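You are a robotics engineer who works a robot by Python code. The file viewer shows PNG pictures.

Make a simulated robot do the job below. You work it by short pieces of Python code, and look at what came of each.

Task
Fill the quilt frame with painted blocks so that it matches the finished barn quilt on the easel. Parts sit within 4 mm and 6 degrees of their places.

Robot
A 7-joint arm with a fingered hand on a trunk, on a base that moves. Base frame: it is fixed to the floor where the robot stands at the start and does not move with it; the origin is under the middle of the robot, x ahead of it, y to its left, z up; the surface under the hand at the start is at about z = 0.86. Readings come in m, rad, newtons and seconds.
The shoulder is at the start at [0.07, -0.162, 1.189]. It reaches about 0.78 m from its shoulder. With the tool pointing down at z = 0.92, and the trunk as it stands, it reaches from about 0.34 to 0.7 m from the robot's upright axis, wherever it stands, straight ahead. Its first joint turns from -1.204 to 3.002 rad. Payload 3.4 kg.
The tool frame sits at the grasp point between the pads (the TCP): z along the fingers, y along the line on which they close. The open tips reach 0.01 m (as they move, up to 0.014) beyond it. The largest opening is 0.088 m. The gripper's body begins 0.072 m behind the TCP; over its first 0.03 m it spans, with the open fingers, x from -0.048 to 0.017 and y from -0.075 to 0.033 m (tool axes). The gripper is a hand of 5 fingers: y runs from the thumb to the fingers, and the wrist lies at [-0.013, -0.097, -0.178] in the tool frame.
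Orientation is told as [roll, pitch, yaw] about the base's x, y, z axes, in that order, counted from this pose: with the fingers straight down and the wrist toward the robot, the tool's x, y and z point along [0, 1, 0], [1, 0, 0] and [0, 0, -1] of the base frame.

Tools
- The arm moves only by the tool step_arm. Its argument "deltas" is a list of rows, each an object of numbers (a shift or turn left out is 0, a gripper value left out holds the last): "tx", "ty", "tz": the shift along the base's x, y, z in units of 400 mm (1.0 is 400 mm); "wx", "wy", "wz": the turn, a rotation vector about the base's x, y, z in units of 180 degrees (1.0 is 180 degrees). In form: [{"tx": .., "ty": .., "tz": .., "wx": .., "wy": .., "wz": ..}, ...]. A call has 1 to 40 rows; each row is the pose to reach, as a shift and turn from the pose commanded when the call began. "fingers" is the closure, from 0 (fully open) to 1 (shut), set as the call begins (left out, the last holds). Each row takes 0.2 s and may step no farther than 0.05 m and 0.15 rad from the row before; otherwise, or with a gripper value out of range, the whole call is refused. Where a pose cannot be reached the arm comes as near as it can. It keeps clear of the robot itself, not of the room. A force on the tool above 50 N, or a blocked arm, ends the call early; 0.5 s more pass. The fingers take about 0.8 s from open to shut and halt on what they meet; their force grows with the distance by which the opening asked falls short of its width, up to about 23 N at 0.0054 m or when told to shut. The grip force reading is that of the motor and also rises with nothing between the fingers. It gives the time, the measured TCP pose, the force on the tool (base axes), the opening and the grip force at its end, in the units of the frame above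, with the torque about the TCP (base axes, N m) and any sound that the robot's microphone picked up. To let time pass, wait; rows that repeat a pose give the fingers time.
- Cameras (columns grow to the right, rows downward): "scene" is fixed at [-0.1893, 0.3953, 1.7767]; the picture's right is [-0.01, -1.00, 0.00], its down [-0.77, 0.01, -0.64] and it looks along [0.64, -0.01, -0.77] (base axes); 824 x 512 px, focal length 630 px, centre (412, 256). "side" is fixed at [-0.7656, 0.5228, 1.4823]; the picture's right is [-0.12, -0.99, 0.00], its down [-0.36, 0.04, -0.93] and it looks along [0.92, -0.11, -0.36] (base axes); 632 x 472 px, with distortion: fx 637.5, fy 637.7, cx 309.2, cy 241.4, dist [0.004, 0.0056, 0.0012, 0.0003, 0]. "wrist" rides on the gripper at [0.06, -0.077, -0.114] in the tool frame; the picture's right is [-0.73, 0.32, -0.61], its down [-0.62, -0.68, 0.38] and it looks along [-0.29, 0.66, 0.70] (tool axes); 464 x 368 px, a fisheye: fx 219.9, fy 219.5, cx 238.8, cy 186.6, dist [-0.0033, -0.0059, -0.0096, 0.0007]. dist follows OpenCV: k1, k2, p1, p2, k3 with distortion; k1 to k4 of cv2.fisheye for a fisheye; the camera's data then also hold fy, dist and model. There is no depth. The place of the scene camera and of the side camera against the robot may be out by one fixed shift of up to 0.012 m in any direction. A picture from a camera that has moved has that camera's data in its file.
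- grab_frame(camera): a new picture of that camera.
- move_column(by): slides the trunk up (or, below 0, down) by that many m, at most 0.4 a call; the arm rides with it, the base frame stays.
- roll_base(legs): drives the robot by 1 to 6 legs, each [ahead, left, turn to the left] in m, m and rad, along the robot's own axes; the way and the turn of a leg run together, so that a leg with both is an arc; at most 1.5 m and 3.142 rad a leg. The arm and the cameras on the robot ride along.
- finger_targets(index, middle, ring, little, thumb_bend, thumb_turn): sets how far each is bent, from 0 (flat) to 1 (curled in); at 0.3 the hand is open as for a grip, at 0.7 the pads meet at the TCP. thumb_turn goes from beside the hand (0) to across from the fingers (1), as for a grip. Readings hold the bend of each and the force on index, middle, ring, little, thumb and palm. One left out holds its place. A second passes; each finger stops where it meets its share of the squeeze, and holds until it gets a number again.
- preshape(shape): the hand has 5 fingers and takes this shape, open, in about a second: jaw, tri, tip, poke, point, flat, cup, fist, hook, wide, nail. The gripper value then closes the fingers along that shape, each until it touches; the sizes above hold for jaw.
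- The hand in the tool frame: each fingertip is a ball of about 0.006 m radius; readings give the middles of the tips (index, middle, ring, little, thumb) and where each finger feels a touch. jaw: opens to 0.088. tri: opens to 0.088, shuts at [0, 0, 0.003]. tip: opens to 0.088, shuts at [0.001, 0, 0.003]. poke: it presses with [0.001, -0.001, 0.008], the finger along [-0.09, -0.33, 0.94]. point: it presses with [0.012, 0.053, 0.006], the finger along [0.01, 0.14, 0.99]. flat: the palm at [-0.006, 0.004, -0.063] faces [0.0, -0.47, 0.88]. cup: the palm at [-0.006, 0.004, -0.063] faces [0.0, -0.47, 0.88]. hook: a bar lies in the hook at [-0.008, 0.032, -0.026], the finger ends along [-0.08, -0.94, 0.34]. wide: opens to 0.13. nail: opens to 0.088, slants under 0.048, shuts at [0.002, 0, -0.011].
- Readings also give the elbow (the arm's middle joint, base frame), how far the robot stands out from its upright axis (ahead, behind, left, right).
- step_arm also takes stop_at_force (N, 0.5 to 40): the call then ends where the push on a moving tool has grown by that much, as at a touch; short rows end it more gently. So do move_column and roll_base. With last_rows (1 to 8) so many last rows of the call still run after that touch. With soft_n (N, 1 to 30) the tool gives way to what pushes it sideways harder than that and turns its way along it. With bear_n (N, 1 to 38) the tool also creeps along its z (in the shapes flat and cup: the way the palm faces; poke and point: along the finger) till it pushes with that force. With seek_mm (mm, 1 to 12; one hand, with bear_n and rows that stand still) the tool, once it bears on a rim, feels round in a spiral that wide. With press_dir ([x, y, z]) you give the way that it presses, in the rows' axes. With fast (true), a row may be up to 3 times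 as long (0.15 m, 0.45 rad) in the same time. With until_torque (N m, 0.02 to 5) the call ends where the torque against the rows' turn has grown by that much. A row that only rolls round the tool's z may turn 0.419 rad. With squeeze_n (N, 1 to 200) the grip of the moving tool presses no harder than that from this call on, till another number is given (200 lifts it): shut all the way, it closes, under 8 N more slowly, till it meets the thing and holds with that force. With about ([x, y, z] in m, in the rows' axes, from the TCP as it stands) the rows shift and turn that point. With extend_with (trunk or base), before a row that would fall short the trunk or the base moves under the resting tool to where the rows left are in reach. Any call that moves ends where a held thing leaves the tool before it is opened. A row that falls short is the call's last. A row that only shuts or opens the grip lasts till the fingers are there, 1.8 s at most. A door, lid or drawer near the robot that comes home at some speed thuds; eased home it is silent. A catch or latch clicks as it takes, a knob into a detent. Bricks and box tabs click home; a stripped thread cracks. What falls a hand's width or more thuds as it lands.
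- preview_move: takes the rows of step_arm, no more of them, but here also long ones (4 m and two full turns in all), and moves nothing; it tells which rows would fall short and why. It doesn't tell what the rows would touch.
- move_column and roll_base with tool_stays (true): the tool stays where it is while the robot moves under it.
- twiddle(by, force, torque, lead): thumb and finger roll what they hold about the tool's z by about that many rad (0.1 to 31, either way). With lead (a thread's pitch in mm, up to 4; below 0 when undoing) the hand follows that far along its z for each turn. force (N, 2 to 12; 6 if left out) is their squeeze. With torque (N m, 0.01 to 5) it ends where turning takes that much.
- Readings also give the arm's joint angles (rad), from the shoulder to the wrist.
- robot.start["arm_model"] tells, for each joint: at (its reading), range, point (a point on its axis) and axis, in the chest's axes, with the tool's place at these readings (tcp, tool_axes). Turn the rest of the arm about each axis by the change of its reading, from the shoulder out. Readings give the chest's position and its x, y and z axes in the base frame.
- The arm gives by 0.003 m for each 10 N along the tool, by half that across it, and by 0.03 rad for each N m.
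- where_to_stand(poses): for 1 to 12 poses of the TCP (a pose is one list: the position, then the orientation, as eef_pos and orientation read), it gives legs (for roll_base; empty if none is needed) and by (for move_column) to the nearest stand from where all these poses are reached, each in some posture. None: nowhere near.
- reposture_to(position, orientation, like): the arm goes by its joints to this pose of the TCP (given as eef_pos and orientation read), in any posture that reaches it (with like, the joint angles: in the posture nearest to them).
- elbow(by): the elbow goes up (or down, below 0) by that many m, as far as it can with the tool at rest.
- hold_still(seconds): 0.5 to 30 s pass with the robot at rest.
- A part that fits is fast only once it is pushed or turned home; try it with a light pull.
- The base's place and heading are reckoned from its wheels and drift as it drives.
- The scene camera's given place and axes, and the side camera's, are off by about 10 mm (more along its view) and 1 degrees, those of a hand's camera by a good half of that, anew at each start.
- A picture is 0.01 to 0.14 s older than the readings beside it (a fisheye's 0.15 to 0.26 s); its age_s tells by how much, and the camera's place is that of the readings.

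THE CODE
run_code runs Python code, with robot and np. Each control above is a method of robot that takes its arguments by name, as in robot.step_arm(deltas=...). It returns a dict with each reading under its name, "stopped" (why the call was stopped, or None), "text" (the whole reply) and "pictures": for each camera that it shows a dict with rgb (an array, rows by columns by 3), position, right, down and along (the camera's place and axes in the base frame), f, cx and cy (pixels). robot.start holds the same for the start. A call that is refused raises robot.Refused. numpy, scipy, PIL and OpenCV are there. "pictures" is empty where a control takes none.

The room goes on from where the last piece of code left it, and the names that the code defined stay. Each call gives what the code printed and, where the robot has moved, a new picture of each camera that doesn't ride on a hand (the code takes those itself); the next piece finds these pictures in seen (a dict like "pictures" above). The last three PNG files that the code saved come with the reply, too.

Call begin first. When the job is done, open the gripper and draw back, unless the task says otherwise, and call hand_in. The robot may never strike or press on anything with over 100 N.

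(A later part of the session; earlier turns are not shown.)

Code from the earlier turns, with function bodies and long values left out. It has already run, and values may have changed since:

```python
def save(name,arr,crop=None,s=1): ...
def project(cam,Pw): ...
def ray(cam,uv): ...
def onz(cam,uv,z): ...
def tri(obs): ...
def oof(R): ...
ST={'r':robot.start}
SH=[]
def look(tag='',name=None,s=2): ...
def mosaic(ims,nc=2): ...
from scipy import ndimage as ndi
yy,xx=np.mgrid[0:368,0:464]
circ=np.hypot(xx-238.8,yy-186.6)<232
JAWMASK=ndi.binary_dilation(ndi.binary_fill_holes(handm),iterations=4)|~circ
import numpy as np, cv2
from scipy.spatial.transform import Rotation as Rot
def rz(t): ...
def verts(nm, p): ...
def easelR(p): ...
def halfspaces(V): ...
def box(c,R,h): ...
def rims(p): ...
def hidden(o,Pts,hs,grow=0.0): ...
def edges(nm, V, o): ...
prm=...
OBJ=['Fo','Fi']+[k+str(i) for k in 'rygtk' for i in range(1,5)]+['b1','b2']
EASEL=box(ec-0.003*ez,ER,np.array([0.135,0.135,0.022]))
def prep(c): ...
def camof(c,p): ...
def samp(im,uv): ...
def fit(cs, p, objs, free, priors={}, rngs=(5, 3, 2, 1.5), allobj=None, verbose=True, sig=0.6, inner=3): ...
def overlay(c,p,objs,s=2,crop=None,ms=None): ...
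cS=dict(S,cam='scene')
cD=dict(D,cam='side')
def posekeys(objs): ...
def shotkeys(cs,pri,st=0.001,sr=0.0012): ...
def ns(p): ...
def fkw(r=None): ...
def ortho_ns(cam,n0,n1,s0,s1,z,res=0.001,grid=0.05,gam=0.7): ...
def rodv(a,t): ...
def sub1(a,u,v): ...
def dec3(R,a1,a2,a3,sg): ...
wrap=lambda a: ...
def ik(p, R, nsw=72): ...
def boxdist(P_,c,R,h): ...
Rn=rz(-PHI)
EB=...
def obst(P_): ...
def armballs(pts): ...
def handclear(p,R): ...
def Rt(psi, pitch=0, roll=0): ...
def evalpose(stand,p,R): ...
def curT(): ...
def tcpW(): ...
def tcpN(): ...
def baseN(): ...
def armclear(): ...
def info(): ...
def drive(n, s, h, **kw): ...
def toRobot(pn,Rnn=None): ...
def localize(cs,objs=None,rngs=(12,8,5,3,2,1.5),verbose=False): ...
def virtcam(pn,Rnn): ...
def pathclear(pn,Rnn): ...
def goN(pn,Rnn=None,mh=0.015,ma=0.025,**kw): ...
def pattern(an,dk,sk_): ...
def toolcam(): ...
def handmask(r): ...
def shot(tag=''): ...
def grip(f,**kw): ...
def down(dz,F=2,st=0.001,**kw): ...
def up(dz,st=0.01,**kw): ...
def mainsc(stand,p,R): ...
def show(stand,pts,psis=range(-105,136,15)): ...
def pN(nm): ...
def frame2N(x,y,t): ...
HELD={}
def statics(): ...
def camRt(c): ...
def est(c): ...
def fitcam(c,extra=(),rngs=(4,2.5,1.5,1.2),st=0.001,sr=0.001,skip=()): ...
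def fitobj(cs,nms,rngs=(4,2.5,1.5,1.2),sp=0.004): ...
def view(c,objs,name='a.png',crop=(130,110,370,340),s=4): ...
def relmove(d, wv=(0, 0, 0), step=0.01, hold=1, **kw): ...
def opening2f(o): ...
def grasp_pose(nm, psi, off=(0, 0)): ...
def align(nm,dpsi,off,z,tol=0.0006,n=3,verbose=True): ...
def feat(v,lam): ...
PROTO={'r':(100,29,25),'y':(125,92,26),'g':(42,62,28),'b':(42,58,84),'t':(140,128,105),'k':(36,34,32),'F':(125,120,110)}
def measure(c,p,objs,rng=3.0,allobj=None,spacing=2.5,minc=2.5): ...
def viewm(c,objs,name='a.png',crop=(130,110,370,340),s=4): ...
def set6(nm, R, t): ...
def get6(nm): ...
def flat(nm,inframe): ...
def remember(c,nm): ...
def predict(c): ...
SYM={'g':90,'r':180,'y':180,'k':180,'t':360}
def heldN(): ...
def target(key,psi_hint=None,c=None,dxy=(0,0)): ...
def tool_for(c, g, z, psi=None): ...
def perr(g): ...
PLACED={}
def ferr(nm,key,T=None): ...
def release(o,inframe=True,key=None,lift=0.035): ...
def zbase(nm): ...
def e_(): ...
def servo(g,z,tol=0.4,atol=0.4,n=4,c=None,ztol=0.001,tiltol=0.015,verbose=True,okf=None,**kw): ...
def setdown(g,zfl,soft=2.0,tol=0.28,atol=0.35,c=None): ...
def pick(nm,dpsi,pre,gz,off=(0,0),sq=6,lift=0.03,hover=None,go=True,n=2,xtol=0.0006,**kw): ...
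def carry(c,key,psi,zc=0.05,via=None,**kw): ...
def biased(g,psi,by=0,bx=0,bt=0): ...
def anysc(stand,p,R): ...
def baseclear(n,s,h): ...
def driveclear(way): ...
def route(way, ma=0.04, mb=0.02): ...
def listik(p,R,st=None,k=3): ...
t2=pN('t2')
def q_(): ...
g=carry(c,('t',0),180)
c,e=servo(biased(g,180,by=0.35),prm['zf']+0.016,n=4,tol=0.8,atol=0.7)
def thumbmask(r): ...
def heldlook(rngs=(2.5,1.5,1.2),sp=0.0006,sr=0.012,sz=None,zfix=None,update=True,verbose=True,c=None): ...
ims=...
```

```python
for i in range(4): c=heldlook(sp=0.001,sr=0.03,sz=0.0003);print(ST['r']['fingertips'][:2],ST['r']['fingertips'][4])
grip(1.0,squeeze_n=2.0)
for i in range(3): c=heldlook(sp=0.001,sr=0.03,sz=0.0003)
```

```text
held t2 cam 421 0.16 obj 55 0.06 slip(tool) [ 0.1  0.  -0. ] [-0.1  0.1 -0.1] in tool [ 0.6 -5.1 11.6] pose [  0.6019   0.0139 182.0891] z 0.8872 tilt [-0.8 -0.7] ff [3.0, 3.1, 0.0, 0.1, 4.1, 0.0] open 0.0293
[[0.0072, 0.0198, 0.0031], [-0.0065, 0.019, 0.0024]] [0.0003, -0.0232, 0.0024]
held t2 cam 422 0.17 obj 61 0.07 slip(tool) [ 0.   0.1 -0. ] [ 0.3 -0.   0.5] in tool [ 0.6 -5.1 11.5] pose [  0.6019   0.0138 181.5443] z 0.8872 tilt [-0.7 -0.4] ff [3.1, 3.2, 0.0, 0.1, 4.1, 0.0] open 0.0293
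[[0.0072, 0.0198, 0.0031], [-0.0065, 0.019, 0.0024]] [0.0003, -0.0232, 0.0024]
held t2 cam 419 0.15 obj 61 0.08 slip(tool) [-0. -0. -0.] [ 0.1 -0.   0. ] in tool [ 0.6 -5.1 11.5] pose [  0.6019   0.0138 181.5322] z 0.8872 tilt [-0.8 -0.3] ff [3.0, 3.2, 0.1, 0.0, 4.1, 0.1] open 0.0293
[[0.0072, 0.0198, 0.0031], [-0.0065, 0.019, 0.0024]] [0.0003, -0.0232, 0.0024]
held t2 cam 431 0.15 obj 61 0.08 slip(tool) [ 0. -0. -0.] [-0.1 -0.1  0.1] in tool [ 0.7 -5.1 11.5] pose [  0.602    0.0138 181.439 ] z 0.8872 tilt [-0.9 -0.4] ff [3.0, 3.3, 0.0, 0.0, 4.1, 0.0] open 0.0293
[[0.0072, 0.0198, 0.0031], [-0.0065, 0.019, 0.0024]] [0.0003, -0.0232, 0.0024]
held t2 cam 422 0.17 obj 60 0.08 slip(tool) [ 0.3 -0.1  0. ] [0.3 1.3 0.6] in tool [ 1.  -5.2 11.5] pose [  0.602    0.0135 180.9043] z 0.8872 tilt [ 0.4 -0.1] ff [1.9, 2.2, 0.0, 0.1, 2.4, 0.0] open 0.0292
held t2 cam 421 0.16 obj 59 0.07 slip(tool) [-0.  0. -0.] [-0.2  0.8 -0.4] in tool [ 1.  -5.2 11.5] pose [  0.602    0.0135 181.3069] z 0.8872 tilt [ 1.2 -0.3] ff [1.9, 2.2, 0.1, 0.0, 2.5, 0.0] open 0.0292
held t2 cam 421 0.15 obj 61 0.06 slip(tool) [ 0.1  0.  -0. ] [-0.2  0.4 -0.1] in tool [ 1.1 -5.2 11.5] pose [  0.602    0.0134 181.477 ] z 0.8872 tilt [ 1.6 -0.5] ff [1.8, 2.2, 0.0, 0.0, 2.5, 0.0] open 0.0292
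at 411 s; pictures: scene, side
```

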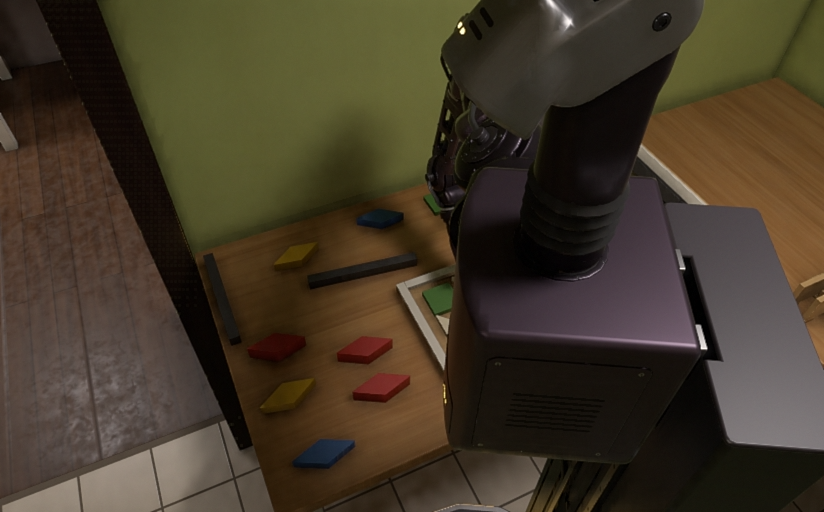

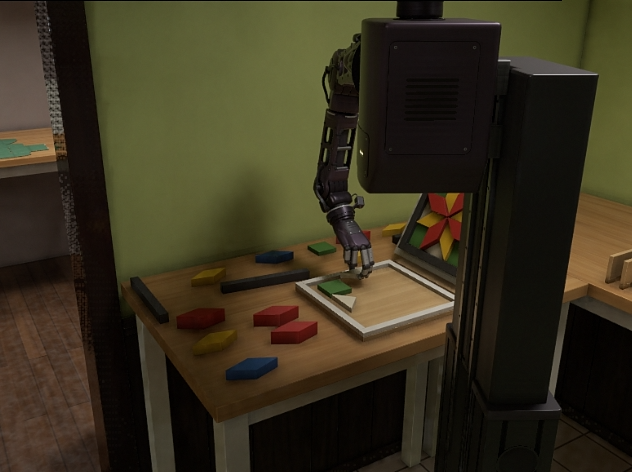

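```python
CH={'chase':False}
def tool_for(c,g,z,psi=None):
    nm=HELD['nm'];Rp,tp=heldN();p,R=est(c);Rrel=R.T@Rp;trel=R.T@(tp-p);best=None
    cur=np.degrees(oof(R)[2]) if psi is None else psi
    for k in range(0,360,SYM[nm[0]]):
        Rg=rz(np.radians(g[2]+k))@Rrel.T;e=abs(wrap(oof(Rg)[2]-np.radians(cur)))
        if best is None or e<best[0]: best=(e,Rg)
    Rg=best[1]
    if not CH['chase']: Rg=Rt(np.degrees(oof(Rg)[2]))
    return np.array([g[0],g[1],z])-Rg@trel,Rg
def setdown(g,zfl,soft=2.0,tol=0.28,atol=0.35,c=None,**kw):
    c,e=servo(g,zfl+0.003,c=c,n=4,tol=0.9,atol=1.0,**kw)
    grip(1.0,squeeze_n=soft)
    c,e=servo(g,zfl+0.0006,n=22,tol=tol,atol=atol,ztol=0.0008,**kw)
    return c,e
c,e=setdown(biased(g,180,by=0.3),prm['zf'],c=c,soft=1.5,sr=0.03,sp=0.001,sz=0.0003)
c=release(0.040,key=('t',0));view(c,['t2','g1','Fi']);
```

```text
servo 2 (0.58 -1.21 1.52|14.0) (0.21 -0.40 0.12|-0.1) tilt [3.1 1.4] F [0.47, 0.19, -0.15] in tool [ 1.2 -5.2 11.5]
  servo 7 (0.73 0.53 -0.09|0.3) (0.73 0.46 -0.10|0.4) (0.62 -0.40 -0.12|1.0) (-0.61 -0.27 -0.02|0.4) (-0.51 -0.24 -0.15|0.4) (-0.10 0.17 -0.20|0.8) tilt [1.6 0. ] F [0.37, -0.21, -0.24] in tool [ 1.1 -5.4 11.6]
  released ff [0.0, 0.0, 0.1, 0.0, 0.0, 0.0] open 0.0393
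  shift on release [-0.4   0.47 -0.66] after lift [-0.47  0.05 -0.53] 68 0.15
  error [-0.87  0.22 -0.74]
at 424 s; pictures: scene, side, a.png
```

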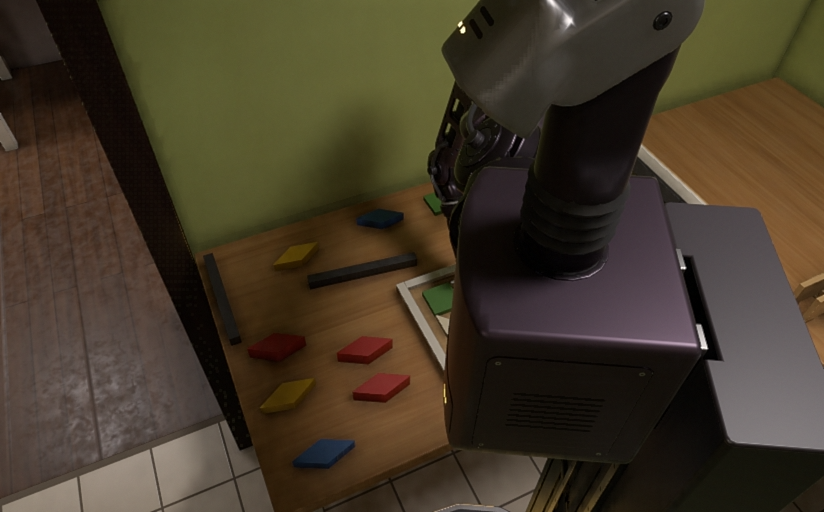

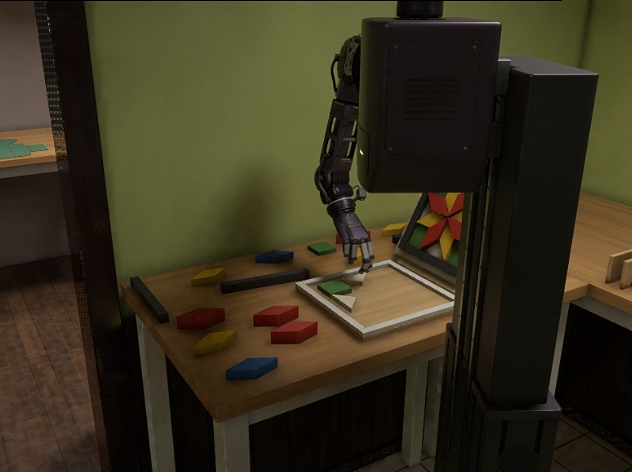

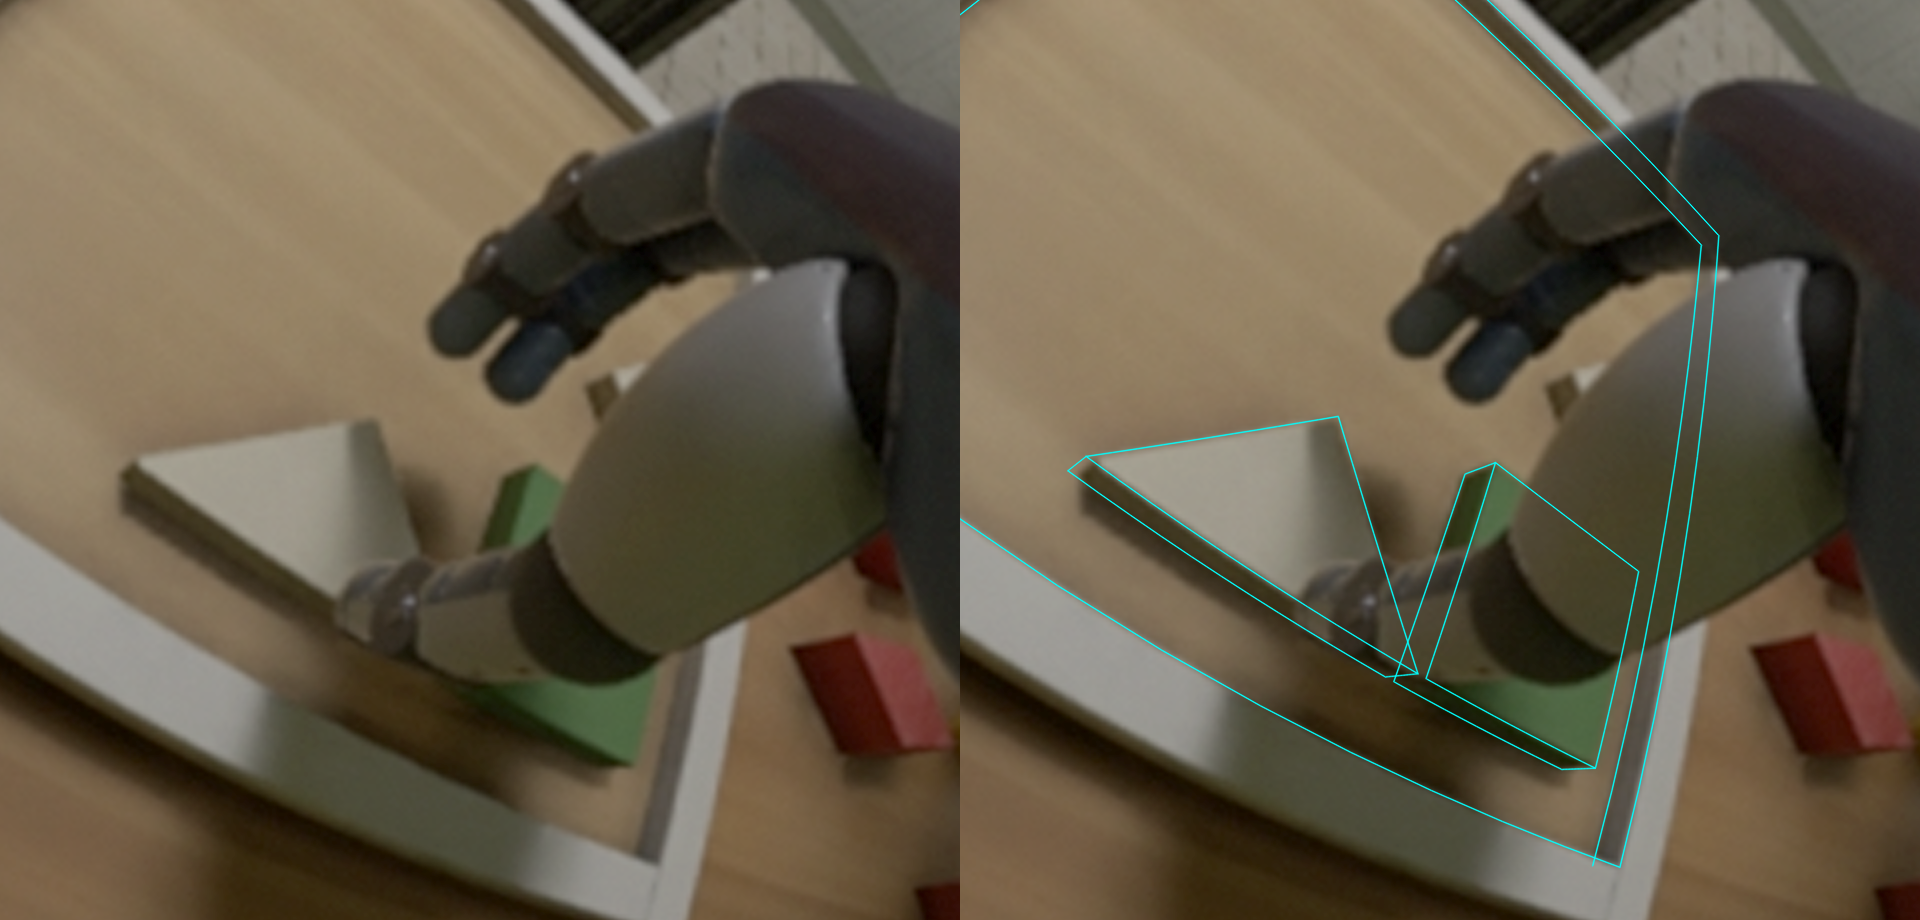

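```python
c=pick('t2',0,0.040,0.0120,off=(0,0.004),sq=3,lift=0.003,go=False)
c,e=setdown(biased(g,180,by=0.15),prm['zf'],c=c,soft=1.5,sr=0.02,sp=0.001,sz=0.0002)
c=release(0.040,key=('t',0))
```

```text
aligned [ 0.3 -0.3  0. ] [ 0.1  0.  -0.4]
  at grasp 2 [-0.2  0.1  0.3] ff [0.1, 0.0, 0.0, 0.0, 0.1, 0.0]
  closed 0.0292 [2.0, 2.3, 0.0, 0.1, 3.4, 0.1] moved [-0.8  0.2  0.4] 51 0.16 touch [[0.0035, 0.0168, 0.003], [-0.0044, 0.0167, 0.003], None, None, [0.0003, -0.0161, 0.0032]]
held t2 cam 401 0.19 obj 67 0.19 slip(tool) [-0.  -0.   0.1] [ 0.4  0.2 -0.1] in tool [-0.5 -3.2 12.4] pose [  0.6008   0.0164 179.7016] z 0.8729 tilt [0.2 0.4] ff [2.0, 2.2, 0.1, 0.0, 3.4, 0.1] open 0.0292
  servo 2 (-0.78 1.78 -0.25|-0.2) (-0.47 -0.10 0.09|0.1) tilt [0.3 0.9] F [0.11, 0.08, 0.24] in tool [-0.5 -3.2 12.4]
  servo 4 (0.04 -0.33 0.06|2.5) (-0.44 -1.20 -0.11|-0.2) (0.09 -0.77 0.37|0.3) (0.28 -0.14 -0.11|-0.5) tilt [-0.5  0.9] F [-0.45, 0.07, -0.05] in tool [-0.2 -3.7 12.3]
  released ff [0.0, 0.1, 0.0, 0.0, 0.1, 0.0] open 0.0396
  shift on release [ 0.33 -0.39 -0.25] after lift [ 0.41 -0.82 -0.35] 49 0.09
  error [ 0.54 -0.96 -0.46]
at 444 s; pictures: scene, side
```

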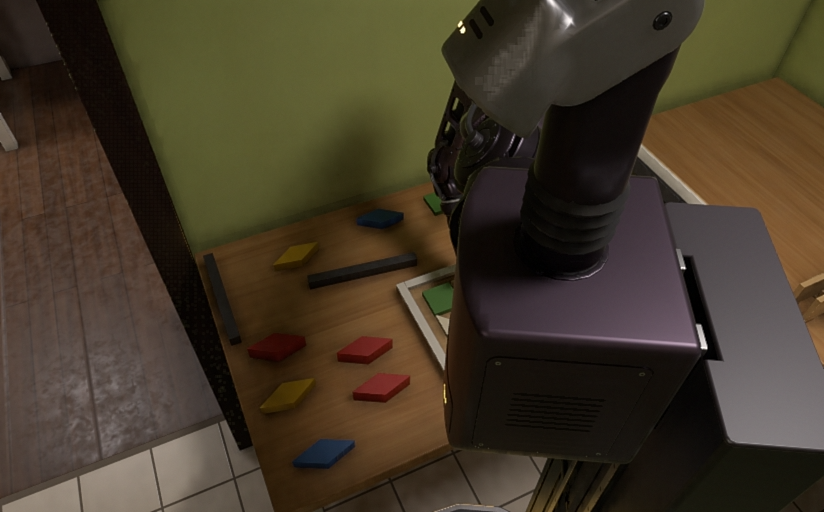

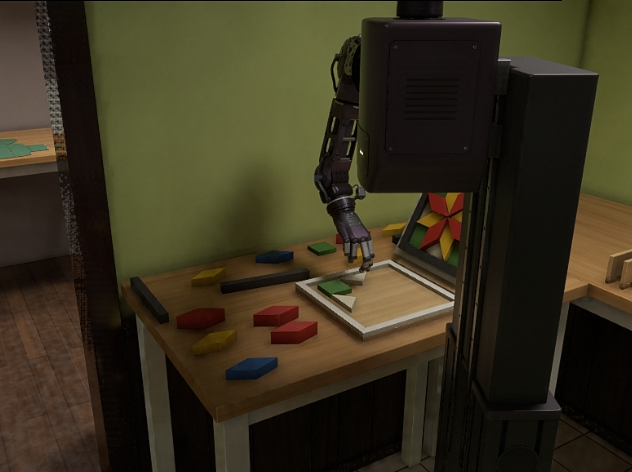

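```python
import inspect
def gates(k0,pr,K):
    out=0
    for lam in((0.35,0.0) if k0 in'ktF' else(0.15,)):
        ph=feat(pr,lam);dd=np.linalg.norm(ph-feat(np.array(PROTO[k0],float)*0.85,lam),axis=-1)
        di=np.roll(dd,7,1);do=np.roll(dd,-7,1);li=np.log(pr.mean(-1)+4);dl=np.roll(li,7,1)-np.roll(li,-7,1)
        dch=np.linalg.norm((np.roll(ph,7,1)-np.roll(ph,-7,1))[...,:2],axis=-1)
        if k0=='F': gate=np.where((K==1)[:,None],dl>0.03,(do-di>(0.03 if lam else 0.08))|(dl>0.15))*1.0
        else:
            go=np.clip((do-di-0.02)/0.12,0,1)*(di<0.75)
            gc=np.clip((dl-0.03)/0.1,0,1)*np.clip((0.4-dch)/0.15,0,1)*(di<0.6)
            if k0 in'ryg': gc=gc*(do<0.6)
            gate=np.where((K==1)[:,None],gc,go)
        out=np.maximum(out,gate)
    return out
def measure(c,p,objs,rng=3.0,allobj=None,spacing=2.5,minc=2.5):
    cam=camof(c,p);o=cam['position'];im=prep(c);Hh,Ww=im.shape[:2]
    allobj=allobj or OBJ
    HS={n:halfspaces(verts(n,p)) for n in allobj if n[0]!='F'}
    occ=[(n,h,0.0004) for n,h in HS.items()]+[('rim',halfspaces(v),0.0) for v in rims(p)]
    if not c.get('noeasel'): occ.append(('E',halfspaces(EASEL),0.004))
    mask=c.get('mask',JAWMASK if cam.get('model')=='fisheye' else None)
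    out=[]
    ss=np.arange(-np.ceil(rng)-2.25,np.ceil(rng)+2.26,0.25)
    for nm in objs:
        V=verts(nm,p);uvV=project(cam,V);nv=len(V)//2
        I=[];J=[];T=[];K=[];Wd=[]
        for i,j,kind,wid in edges(nm,V,o):
            if nm=='Fo' and i>=nv: continue
            L=np.linalg.norm(uvV[i]-uvV[j])
            if L<4 or L>1e7: continue
            wpx=wid*cam['f']
            if kind==1 and wpx<2.5 and nm[0]!='F': continue
            n=int(min(max(1,(L-4)/spacing),70));mg=min(0.5,max(2.5/L,0.01))
            t=np.linspace(mg,1-mg,n) if n>1 else np.array([0.5])
            I+=[i]*n;J+=[j]*n;T+=list(t);K+=[kind]*n;Wd+=[wpx]*n
        if not I: continue
        I,J,T,K,Wd=map(np.array,(I,J,T,K,Wd))
        Pts=V[I]*(1-T[:,None])+V[J]*T[:,None]
        uv=project(cam,Pts);tg=project(cam,Pts+1e-3*(V[J]-V[I]))-uv;tg/=np.linalg.norm(tg,axis=1,keepdims=True)+1e-15
        nr=np.c_[tg[:,1],-tg[:,0]]
        ref=np.where((K==1)[:,None]|(nm[0]=='F'),V[:nv].mean(0)+(Pts[:,2:]-V[0,2])*[0,0,1]*(nm[0]=='F'),V.mean(0))
        inw=project(cam,Pts+1e-3*(ref-Pts))-uv
        sg=-np.sign((inw*nr).sum(1))*(-1 if nm=='Fi' else 1);nr=nr*sg[:,None]
        ok=(uv[:,0]>4)&(uv[:,0]<Ww-5)&(uv[:,1]>4)&(uv[:,1]<Hh-5)
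        if mask is not None: ok&=~mask[np.clip(uv[:,1].round().astype(int),0,Hh-1),np.clip(uv[:,0].round().astype(int),0,Ww-1)]
        if not ok.any(): continue
        for n2,h,g in occ:
            if n2!=nm: ok&=~hidden(o,Pts,h,g)
        if not ok.any(): continue
        I,J,T,K,Wd,uv,tg,nr=[a[ok] for a in(I,J,T,K,Wd,uv,tg,nr)]
        pr=sum(samp(im,uv[:,None]+ss[None,:,None]*nr[:,None]+d*tg[:,None]) for d in(-1.2,0,1.2))/3
        g=ndi.gaussian_filter1d(pr,2.4,axis=1,order=1,mode='nearest')*4
        gl=g.mean(-1,keepdims=True);G=np.sqrt((gl[...,0]**2)*2+((g-gl)**2).sum(-1)*4)
        k0=nm[0];gate=gates(k0,pr,K)
        pk=(G[:,1:-1]>=G[:,:-2])&(G[:,1:-1]>G[:,2:])&(np.abs(ss[1:-1])<=rng)
        sc=np.where(pk,np.sqrt(G[:,1:-1])*gate[:,1:-1]*np.exp(-0.5*(ss[1:-1]/(0.7*rng))**2),0)
        b=sc.argmax(1)+1;ar=np.arange(len(b));g0,gm,gp=G[ar,b],G[ar,b-1],G[ar,b+1]
        s=ss[b]+0.25*0.5*(gm-gp)/np.minimum(gm-2*g0+gp,-1e-9)
        ok=(sc.max(1)>0)&(g0>minc)
        wt=np.minimum(g0/12,1)*np.sqrt(gate[ar,b])
        wt=wt*np.where((Wd<2.5)&(Wd>0.4)&(np.abs(I-J)!=nv),0.4,1)*np.where(I>=nv,0.5 if k0!='F' else 0.2,1)
        if ok.any(): out.append(dict(nm=nm,I=I[ok],J=J[ok],T=T[ok],K=K[ok],q=(uv+s[:,None]*nr)[ok],n=nr[ok],w=wt[ok],s=s[ok],ntot=len(ok)))
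    return out
def survey(cs,nms=None,each=True):
    nms=nms or list(PLACED)
    if each:
        for c_ in cs:
            keep=dict(prm);fitcam(c_,extra=nms);line=''
            for nm in nms:
                o=fitobj([c_],[nm],rngs=(2.5,1.5,1.2),sp=0.002) if sum(len(m_['w']) for m_ in measure(c_,prm,[nm],2))>25 else None
                if o: line+=' %s %s n%d'%(nm,np.round(ferr(nm,PLACED[nm]),2),o['n'])
            print('   ',line);prm.update({k:keep[k] for k in posekeys(nms)})
    pri={};sk=shotkeys(cs,pri,0.001,0.001);ks=posekeys(nms);pri.update({k:(prm[k],0.002 if k[-1]!='t' else 0.05) for k in ks})
    for c_ in cs: fitcam(c_)
    o=fit(cs,prm,statics(),sk+ks,pri,rngs=(2.5,1.5,1.2),verbose=False)
    for nm in nms: print(nm,PLACED[nm],np.round(ferr(nm,PLACED[nm]),2),'sd',np.round([o['sd'][nm+'.x']*1e3,o['sd'][nm+'.y']*1e3],2))
V3=[c]
for p,psi in[((0.60,0.06,0.93),175),((0.56,0.05,0.94),180)]:
    goN(p,Rt(psi),step=0.02);V3.append(look('v'))
survey(V3)
save('a.png',np.hstack([viewm(c_,['t2','g1','t1'],None,crop=(60,110,330,340),s=3) for c_ in V3[1:]]))
```

```text
g1 [ 0.14  0.02 -0.36] n37 t2 [ 0.6  -0.91 -0.5 ] n64
     g1 [-0.09  0.31  0.29] n75 t2 [ 0.65 -0.91 -0.44] n111
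     g1 [-0.03  0.32  0.05] n85 t2 [-0.43 -2.09 -0.21] n68
g1 ('g', 0) [-0.06  0.28  0.13] sd [0.15 0.11]
t1 ('t', 1) [ 0.24 -0.06 -0.11] sd [0.43 0.7 ]
t2 ('t', 0) [ 0.62 -0.94 -0.45] sd [0.1  0.19]
at 447 s; pictures: scene, side, a.png
```

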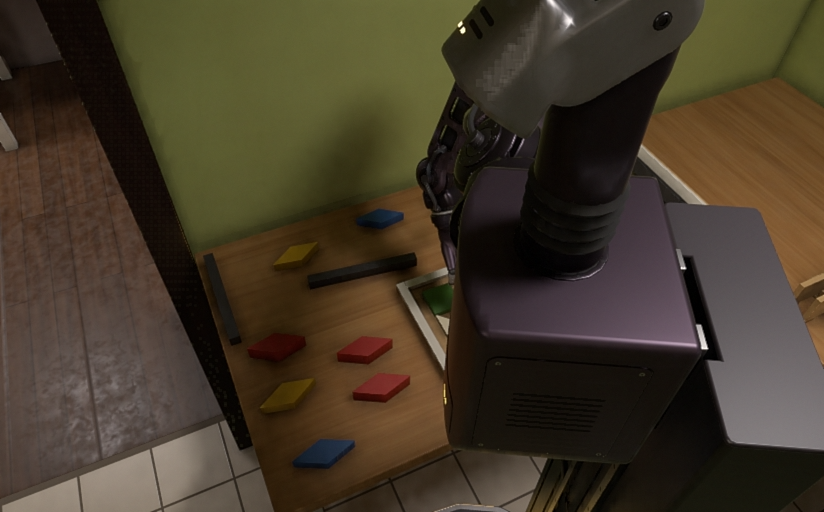

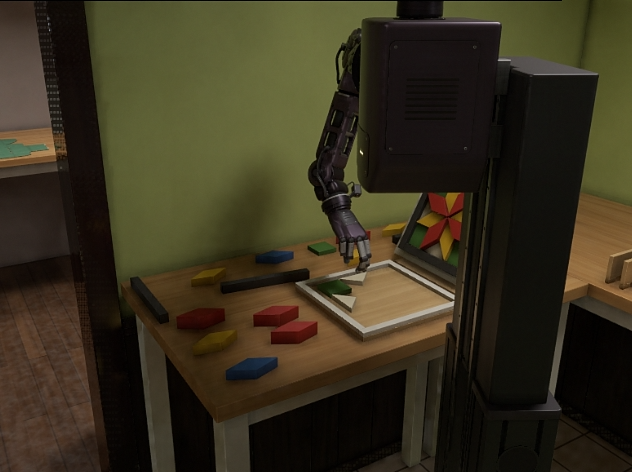

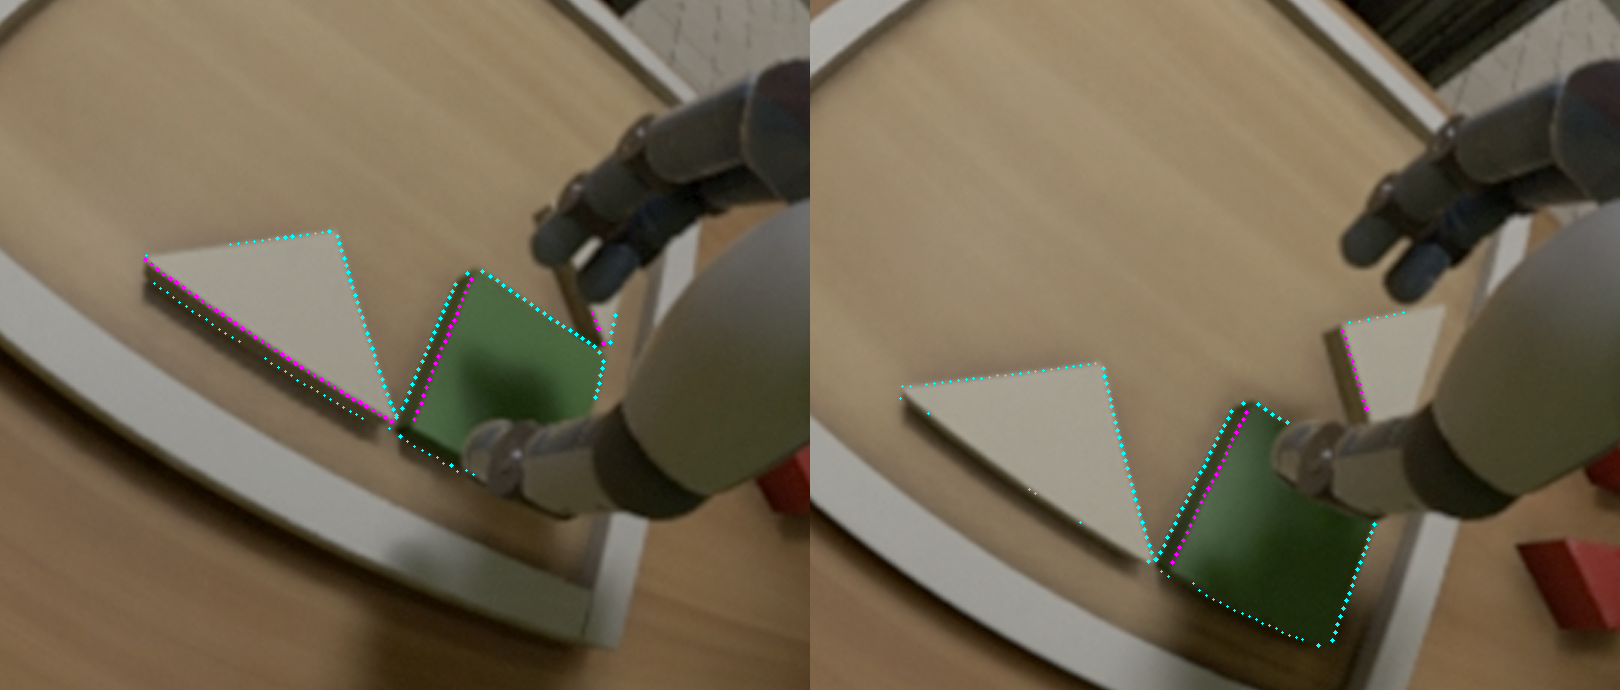

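```python
_edges0=edges
def edges(nm,V,o):
    E=_edges0(nm,V,o)
    if nm[0]=='t':
        n=len(V)//2;out=[]
        for i,j,k,w_ in E:
            if abs(i-j)!=n and w_*220<2.6:
                if i>=n: continue
                if k==1: out.append((i,j,1,0.02));continue
            out.append((i,j,k,w_))
        return out
    return E
def okthin(nm,key):
    e=ferr(nm,key);k=key[1];a=np.pi/2*k;l=rz(-a)[:2,:2]@e[:2]
    if nm[0]=='t': return -0.55<l[0]<0.35 and abs(l[1])<0.55 and abs(e[2])<0.6
    return (-0.45<l[0]<0.45) and (-0.45<l[1]<0.45) and abs(e[2])<0.55
def reseat(nm,key,psi,tries=3):
    for i in range(tries):
        if okthin(nm,key): return True
        if nm[0]=='t':
            c=pick(nm,0,0.040,0.0120,off=(0,0.004),sq=2.5,lift=0.003,go=i==0)
            c,e=setdown(biased(target(key),psi,by=0.25),prm['zf'],c=c,soft=1.5,sr=0.02,sp=0.001,sz=0.0002);release(0.040,key=key)
        else:
            d=(psi-pN(nm)[2]+45)//90*90
            c=pick(nm,d,0.064,0.0122,sq=4,lift=0.003,go=i==0)
            c,e=setdown(target(key),prm['zf'],c=c);release(0.060,key=key)
    return okthin(nm,key)
print(reseat('t2',('t',0),180))
```

```text
aligned [0.8 0.2 0. ] [-0.   0.4  0.2]
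  at grasp 1 [-0.3  0.6 -0.1] ff [0.1, 0.0, 0.1, 0.0, 0.1, 0.0]
  closed 0.029 [1.5, 1.2, 0.0, 0.0, 2.2, 0.1] moved [ 0.8  0.5 -0.1] 54 0.11 touch [[0.0037, 0.016, 0.0041], [-0.0038, 0.0166, 0.0027], None, None, [0.0004, -0.0186, 0.0027]]
held t2 cam 528 0.2 obj 70 0.13 slip(tool) [ 0.1 -0.   0.1] [ 0.1  0.1 -0. ] in tool [-0.8 -4.1 12. ] pose [  0.6031   0.0145 179.7211] z 0.8725 tilt [0.1 0.1] ff [1.4, 1.2, 0.1, 0.0, 2.2, 0.0] open 0.0289
  servo 2 (1.63 -0.12 -0.23|-0.7) (-0.27 0.45 0.08|0.0) tilt [ 0.1 -0.7] F [-0.17, -0.05, -0.08] in tool [-0.8 -4.1 12. ]
  servo 2 (-0.27 0.09 -0.57|2.4) (0.10 -0.14 -0.12|0.4) tilt [0.8 0.4] F [0.22, 0.13, -0.16] in tool [-0.3 -4.1 12. ]
  released ff [0.0, 0.1, 0.0, 0.0, 0.0, 0.0] open 0.0396
  shift on release [ 0.14 -0.01 -0.19] after lift [ 0.33 -0.35 -0.48] 69 0.18
  error [ 0.18 -0.49 -0.59]
True
at 465 s; pictures: scene, side
```

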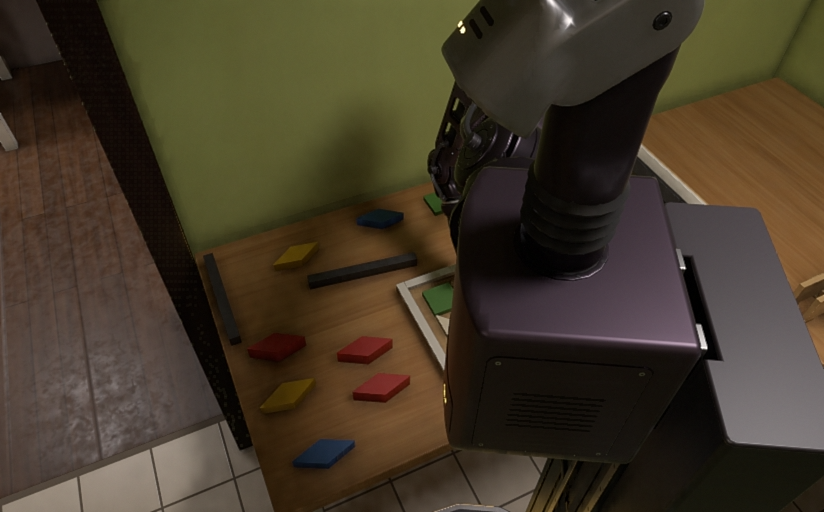

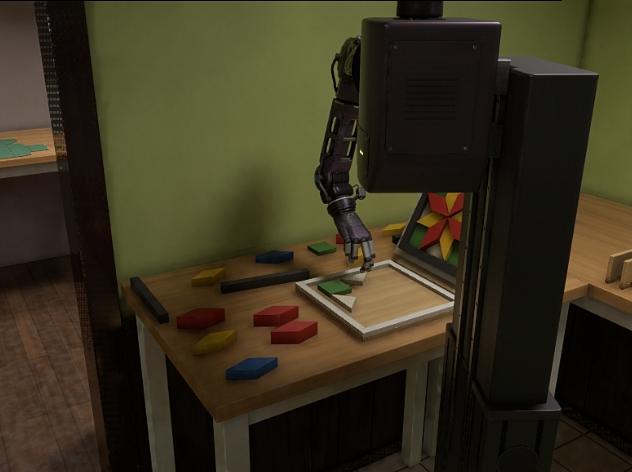

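```python
up(0.02)
for p,psi in[((0.61,0.10,0.935),165),((0.64,0.19,0.935),148),((0.68,0.28,0.935),130),((0.72,0.35,0.93),112),((0.745,0.38,0.925),95),((0.763,0.392,0.92),80),((0.75,0.374,0.932),71),((0.738,0.355,0.948),64),((0.72,0.33,0.97),55),((0.70,0.22,0.97),25)]:
    goN(p,Rt(psi),step=0.03,astep=0.1);print(q_(),armclear())
c=look('v');fitcam(c)
save('a.png',ortho_ns(camof(c,prm),0.6,1.0,-0.4,0.5,prm['zt'],0.001,0.05))
```

```text
[ 0.73  1.57 -1.87  1.62 -0.71  0.8   0.62] (0.145, 0.183, array([ 0.6405, -0.0004,  1.3532]))
[ 0.79  1.46 -1.77  1.53 -0.63  0.77  0.92] (0.123, 0.157, array([0.6499, 0.0269, 1.3315]))
[ 0.92  1.3  -1.78  1.38 -0.57  0.67  1.22] (0.101, 0.128, array([0.6584, 0.0707, 1.3118]))
[ 0.97  1.17 -1.78  1.22 -0.52  0.55  1.48] (0.085, 0.102, array([0.6605, 0.11  , 1.2951]))
[ 1.01  1.1  -1.83  1.16 -0.49  0.37  1.72] (0.088, 0.095, array([0.6593, 0.1309, 1.2873]))
[ 1.1   1.06 -1.99  1.17 -0.46  0.16  1.96] (0.096, 0.082, array([0.6608, 0.1451, 1.2919]))
[ 1.29  1.12 -2.26  1.39 -0.39 -0.07  2.1 ] (0.124, 0.088, array([0.6677, 0.1331, 1.3217]))
[ 1.46  1.17 -2.45  1.57 -0.15 -0.24  1.98] (0.144, 0.097, array([0.6736, 0.1225, 1.3474]))
[ 1.58  1.29 -2.52  1.8   0.05 -0.46  1.82] (0.163, 0.112, array([0.6697, 0.0868, 1.3607]))
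[ 1.5   1.56 -2.51  2.07  0.03 -0.87  2.08] (0.189, 0.132, array([0.6435, 0.007 , 1.3527]))
at 481 s; pictures: scene, side, a.png
```

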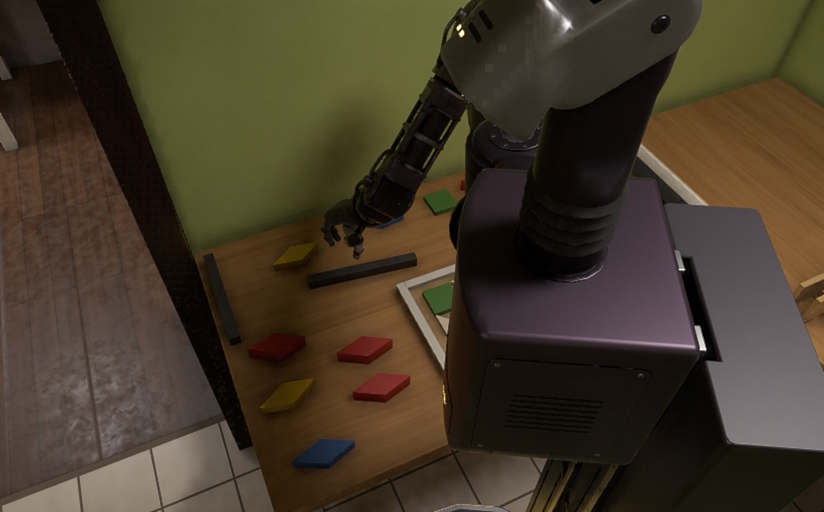

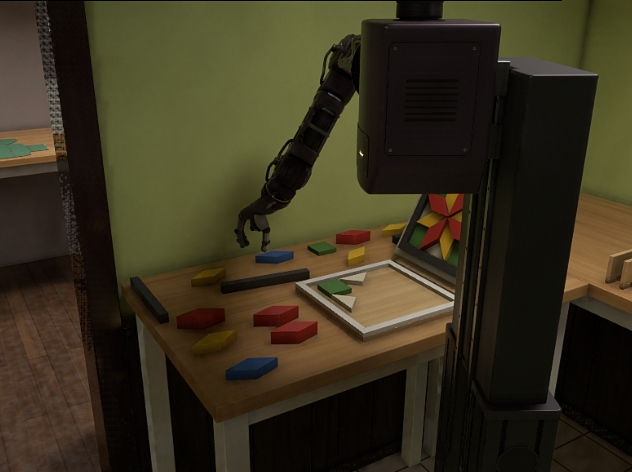

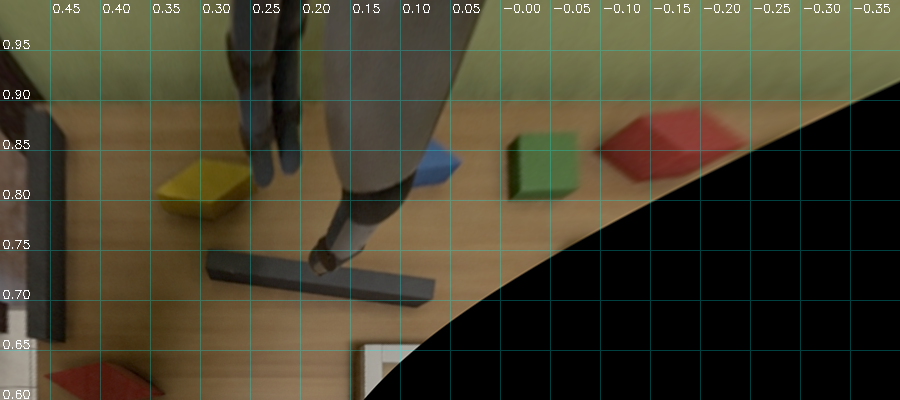

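```python
cs_,cd_=camof(cS,prm),camof(cD,prm)
print('rib foot',Rn@tri([(cs_,(657,278.75)),(cd_,(502.6,273.6)),(camof(SH[2],prm),(111,222.5))])[0],'plate',Rn@tri([(cs_,(666,288.5)),(cd_,(511.6,278)),(camof(SH[2],prm),(105.5,232))])[0])
print('far rib foot',ns(onz(camof(SH[2],prm),(155,178),0.868)[0]),'far plate',ns(onz(camof(SH[2],prm),(161,171),0.868)[0]))
REz=easelR(prm);Ec=np.array([prm['E.x'],prm['E.y'],prm['E.z']])
print('board corners',[np.round(Rn@(Ec+REz@[a*0.1322,b*0.1322,d]),3) for a in(1,-1) for b in(1,-1) for d in(0.009,-0.012)])
EB[0]=(Rn@(Ec+REz@[0,0,-0.0015]),Rn@REz,np.array([0.133,0.133,0.0115]))
EB.append((Rn@(Ec+REz@[0,0,0.01]),Rn@REz,np.array([0.116,0.116,0.0105])));EB.append((Rn@(Ec+REz@[0,0,0.014]),Rn@REz,np.array([0.096,0.096,0.0135])))
def drawbox(im,cam,b,s):
    V=box(*b)@Rn
    for i,j in[(0,1),(1,2),(2,3),(3,0),(4,5),(5,6),(6,7),(7,4),(0,4),(1,5),(2,6),(3,7)]:
        t=np.linspace(0,1,10)[:,None];uv=project(cam,V[i]*(1-t)+V[j]*t)
        if np.abs(uv).max()<3000: cv2.polylines(im,[np.round((uv+.5)*s).astype(np.int32)],False,(0,255,255),1,cv2.LINE_AA)
ims=[]
for c_,crop in((SH[2],(30,80,250,290)),(cD,(350,120,570,330))):
    im=overlay(c_,prm,[],4)
    for b in EB[:4]: drawbox(im,camof(c_,prm),b,4)
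    ims.append(im[crop[1]*4:crop[3]*4,crop[0]*4:crop[2]*4])
save('a.png',np.hstack(ims))
```

```text
rib foot [ 0.4712 -0.3153  0.866 ] plate [ 0.4471 -0.3192  0.8625]
far rib foot [ 0.6364 -0.3184  0.868 ] far plate [ 0.6643 -0.3167  0.868 ]
board corners [array([ 0.687, -0.282,  1.111]), array([ 0.687, -0.301,  1.101]), array([ 0.423, -0.282,  1.111]), array([ 0.423, -0.301,  1.101]), array([ 0.687, -0.158,  0.878]), array([ 0.687, -0.176,  0.868]), array([ 0.423, -0.158,  0.878]), array([ 0.423, -0.176,  0.868])]
at 481 s; pictures: a.png
```

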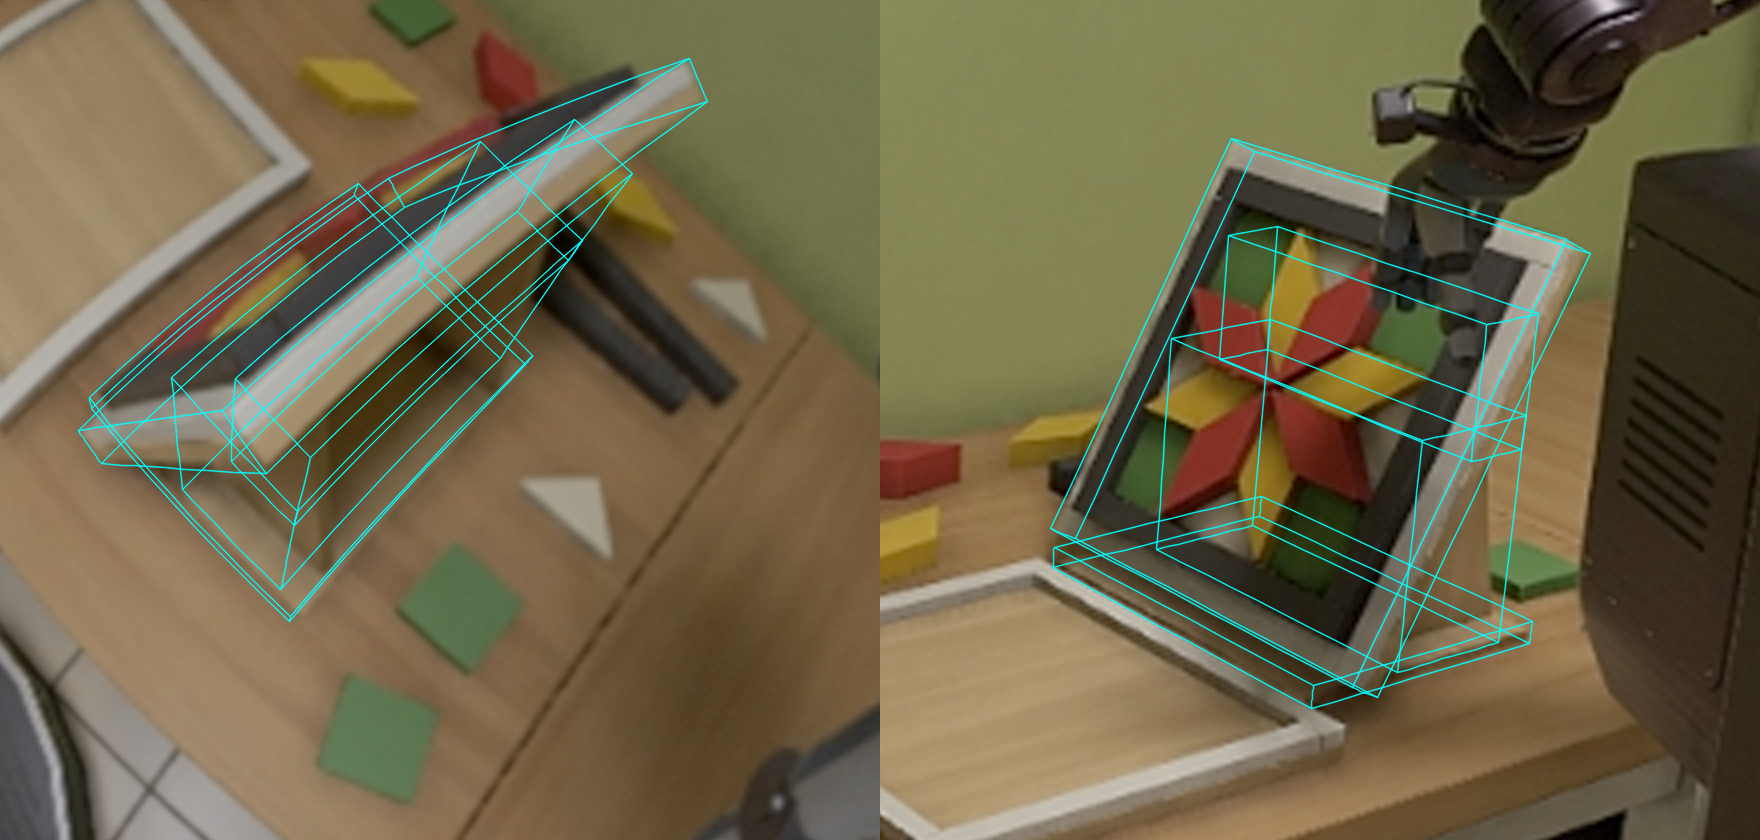

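```python
def edgeplane(cam,a,b):
    n=np.cross(ray(cam,a)[0],ray(cam,b)[0]);return n/np.linalg.norm(n)
for cam,uv in((camof(SH[2],prm),(111.3,192)),(cd_,(502,238))):
    o=Rn@cam['position'];d=Rn@ray(cam,uv)[0];print(o+d*(0.4712-o[0])/d[0])
```

```text
[ 0.4712 -0.295   1.0199]
[ 0.4712 -0.3011  0.9574]
at 481 s; pictures: none, as the robot has not moved
```

```python
tc=toolcam()
def onx(uv,x):
    d=ray(tc,uv)[0];return tc['position']+d*(x-tc['position'][0])/d[0]
for lab_,uv,x in[('tip',(246.5,190),0.0073),('DIP',(256,179),0.008),('PIP',(275,165),0.009),('MCP',(315,152),0.011),('thumb tip',(224,263.5),0),('thIP',(232,266),0),('thMCP',(279,265),0),('thenar',(310,222),0.0)]: print(lab_,onx(uv,x))
EB[2]=(np.array([0.474,-0.262,0.93]),np.eye(3),np.array([0.009,0.05,0.07]));EB[3]=(np.array([0.636,-0.262,0.93]),np.eye(3),np.array([0.009,0.05,0.07]))
EB[1]=(np.array([0.555,-0.232,0.864]),np.eye(3),np.array([0.112,0.088,0.007]))
EB+= [(np.array([0.474,-0.29,1.03]),np.eye(3),np.array([0.009,0.018,0.06])),(np.array([0.636,-0.29,1.03]),np.eye(3),np.array([0.009,0.018,0.06]))]
```

```text
tip [0.0073 0.0278 0.0038]
DIP [ 0.008   0.0338 -0.0049]
PIP [ 0.009   0.0346 -0.0248]
MCP [ 0.011   0.0173 -0.0609]
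thumb tip [ 0.     -0.0281  0.0064]
thIP [ 0.     -0.0311 -0.0037]
thMCP [ 0.     -0.0358 -0.0407]
thenar [ 0.     -0.0169 -0.0536]
at 481 s; pictures: none, as the robot has not moved
```

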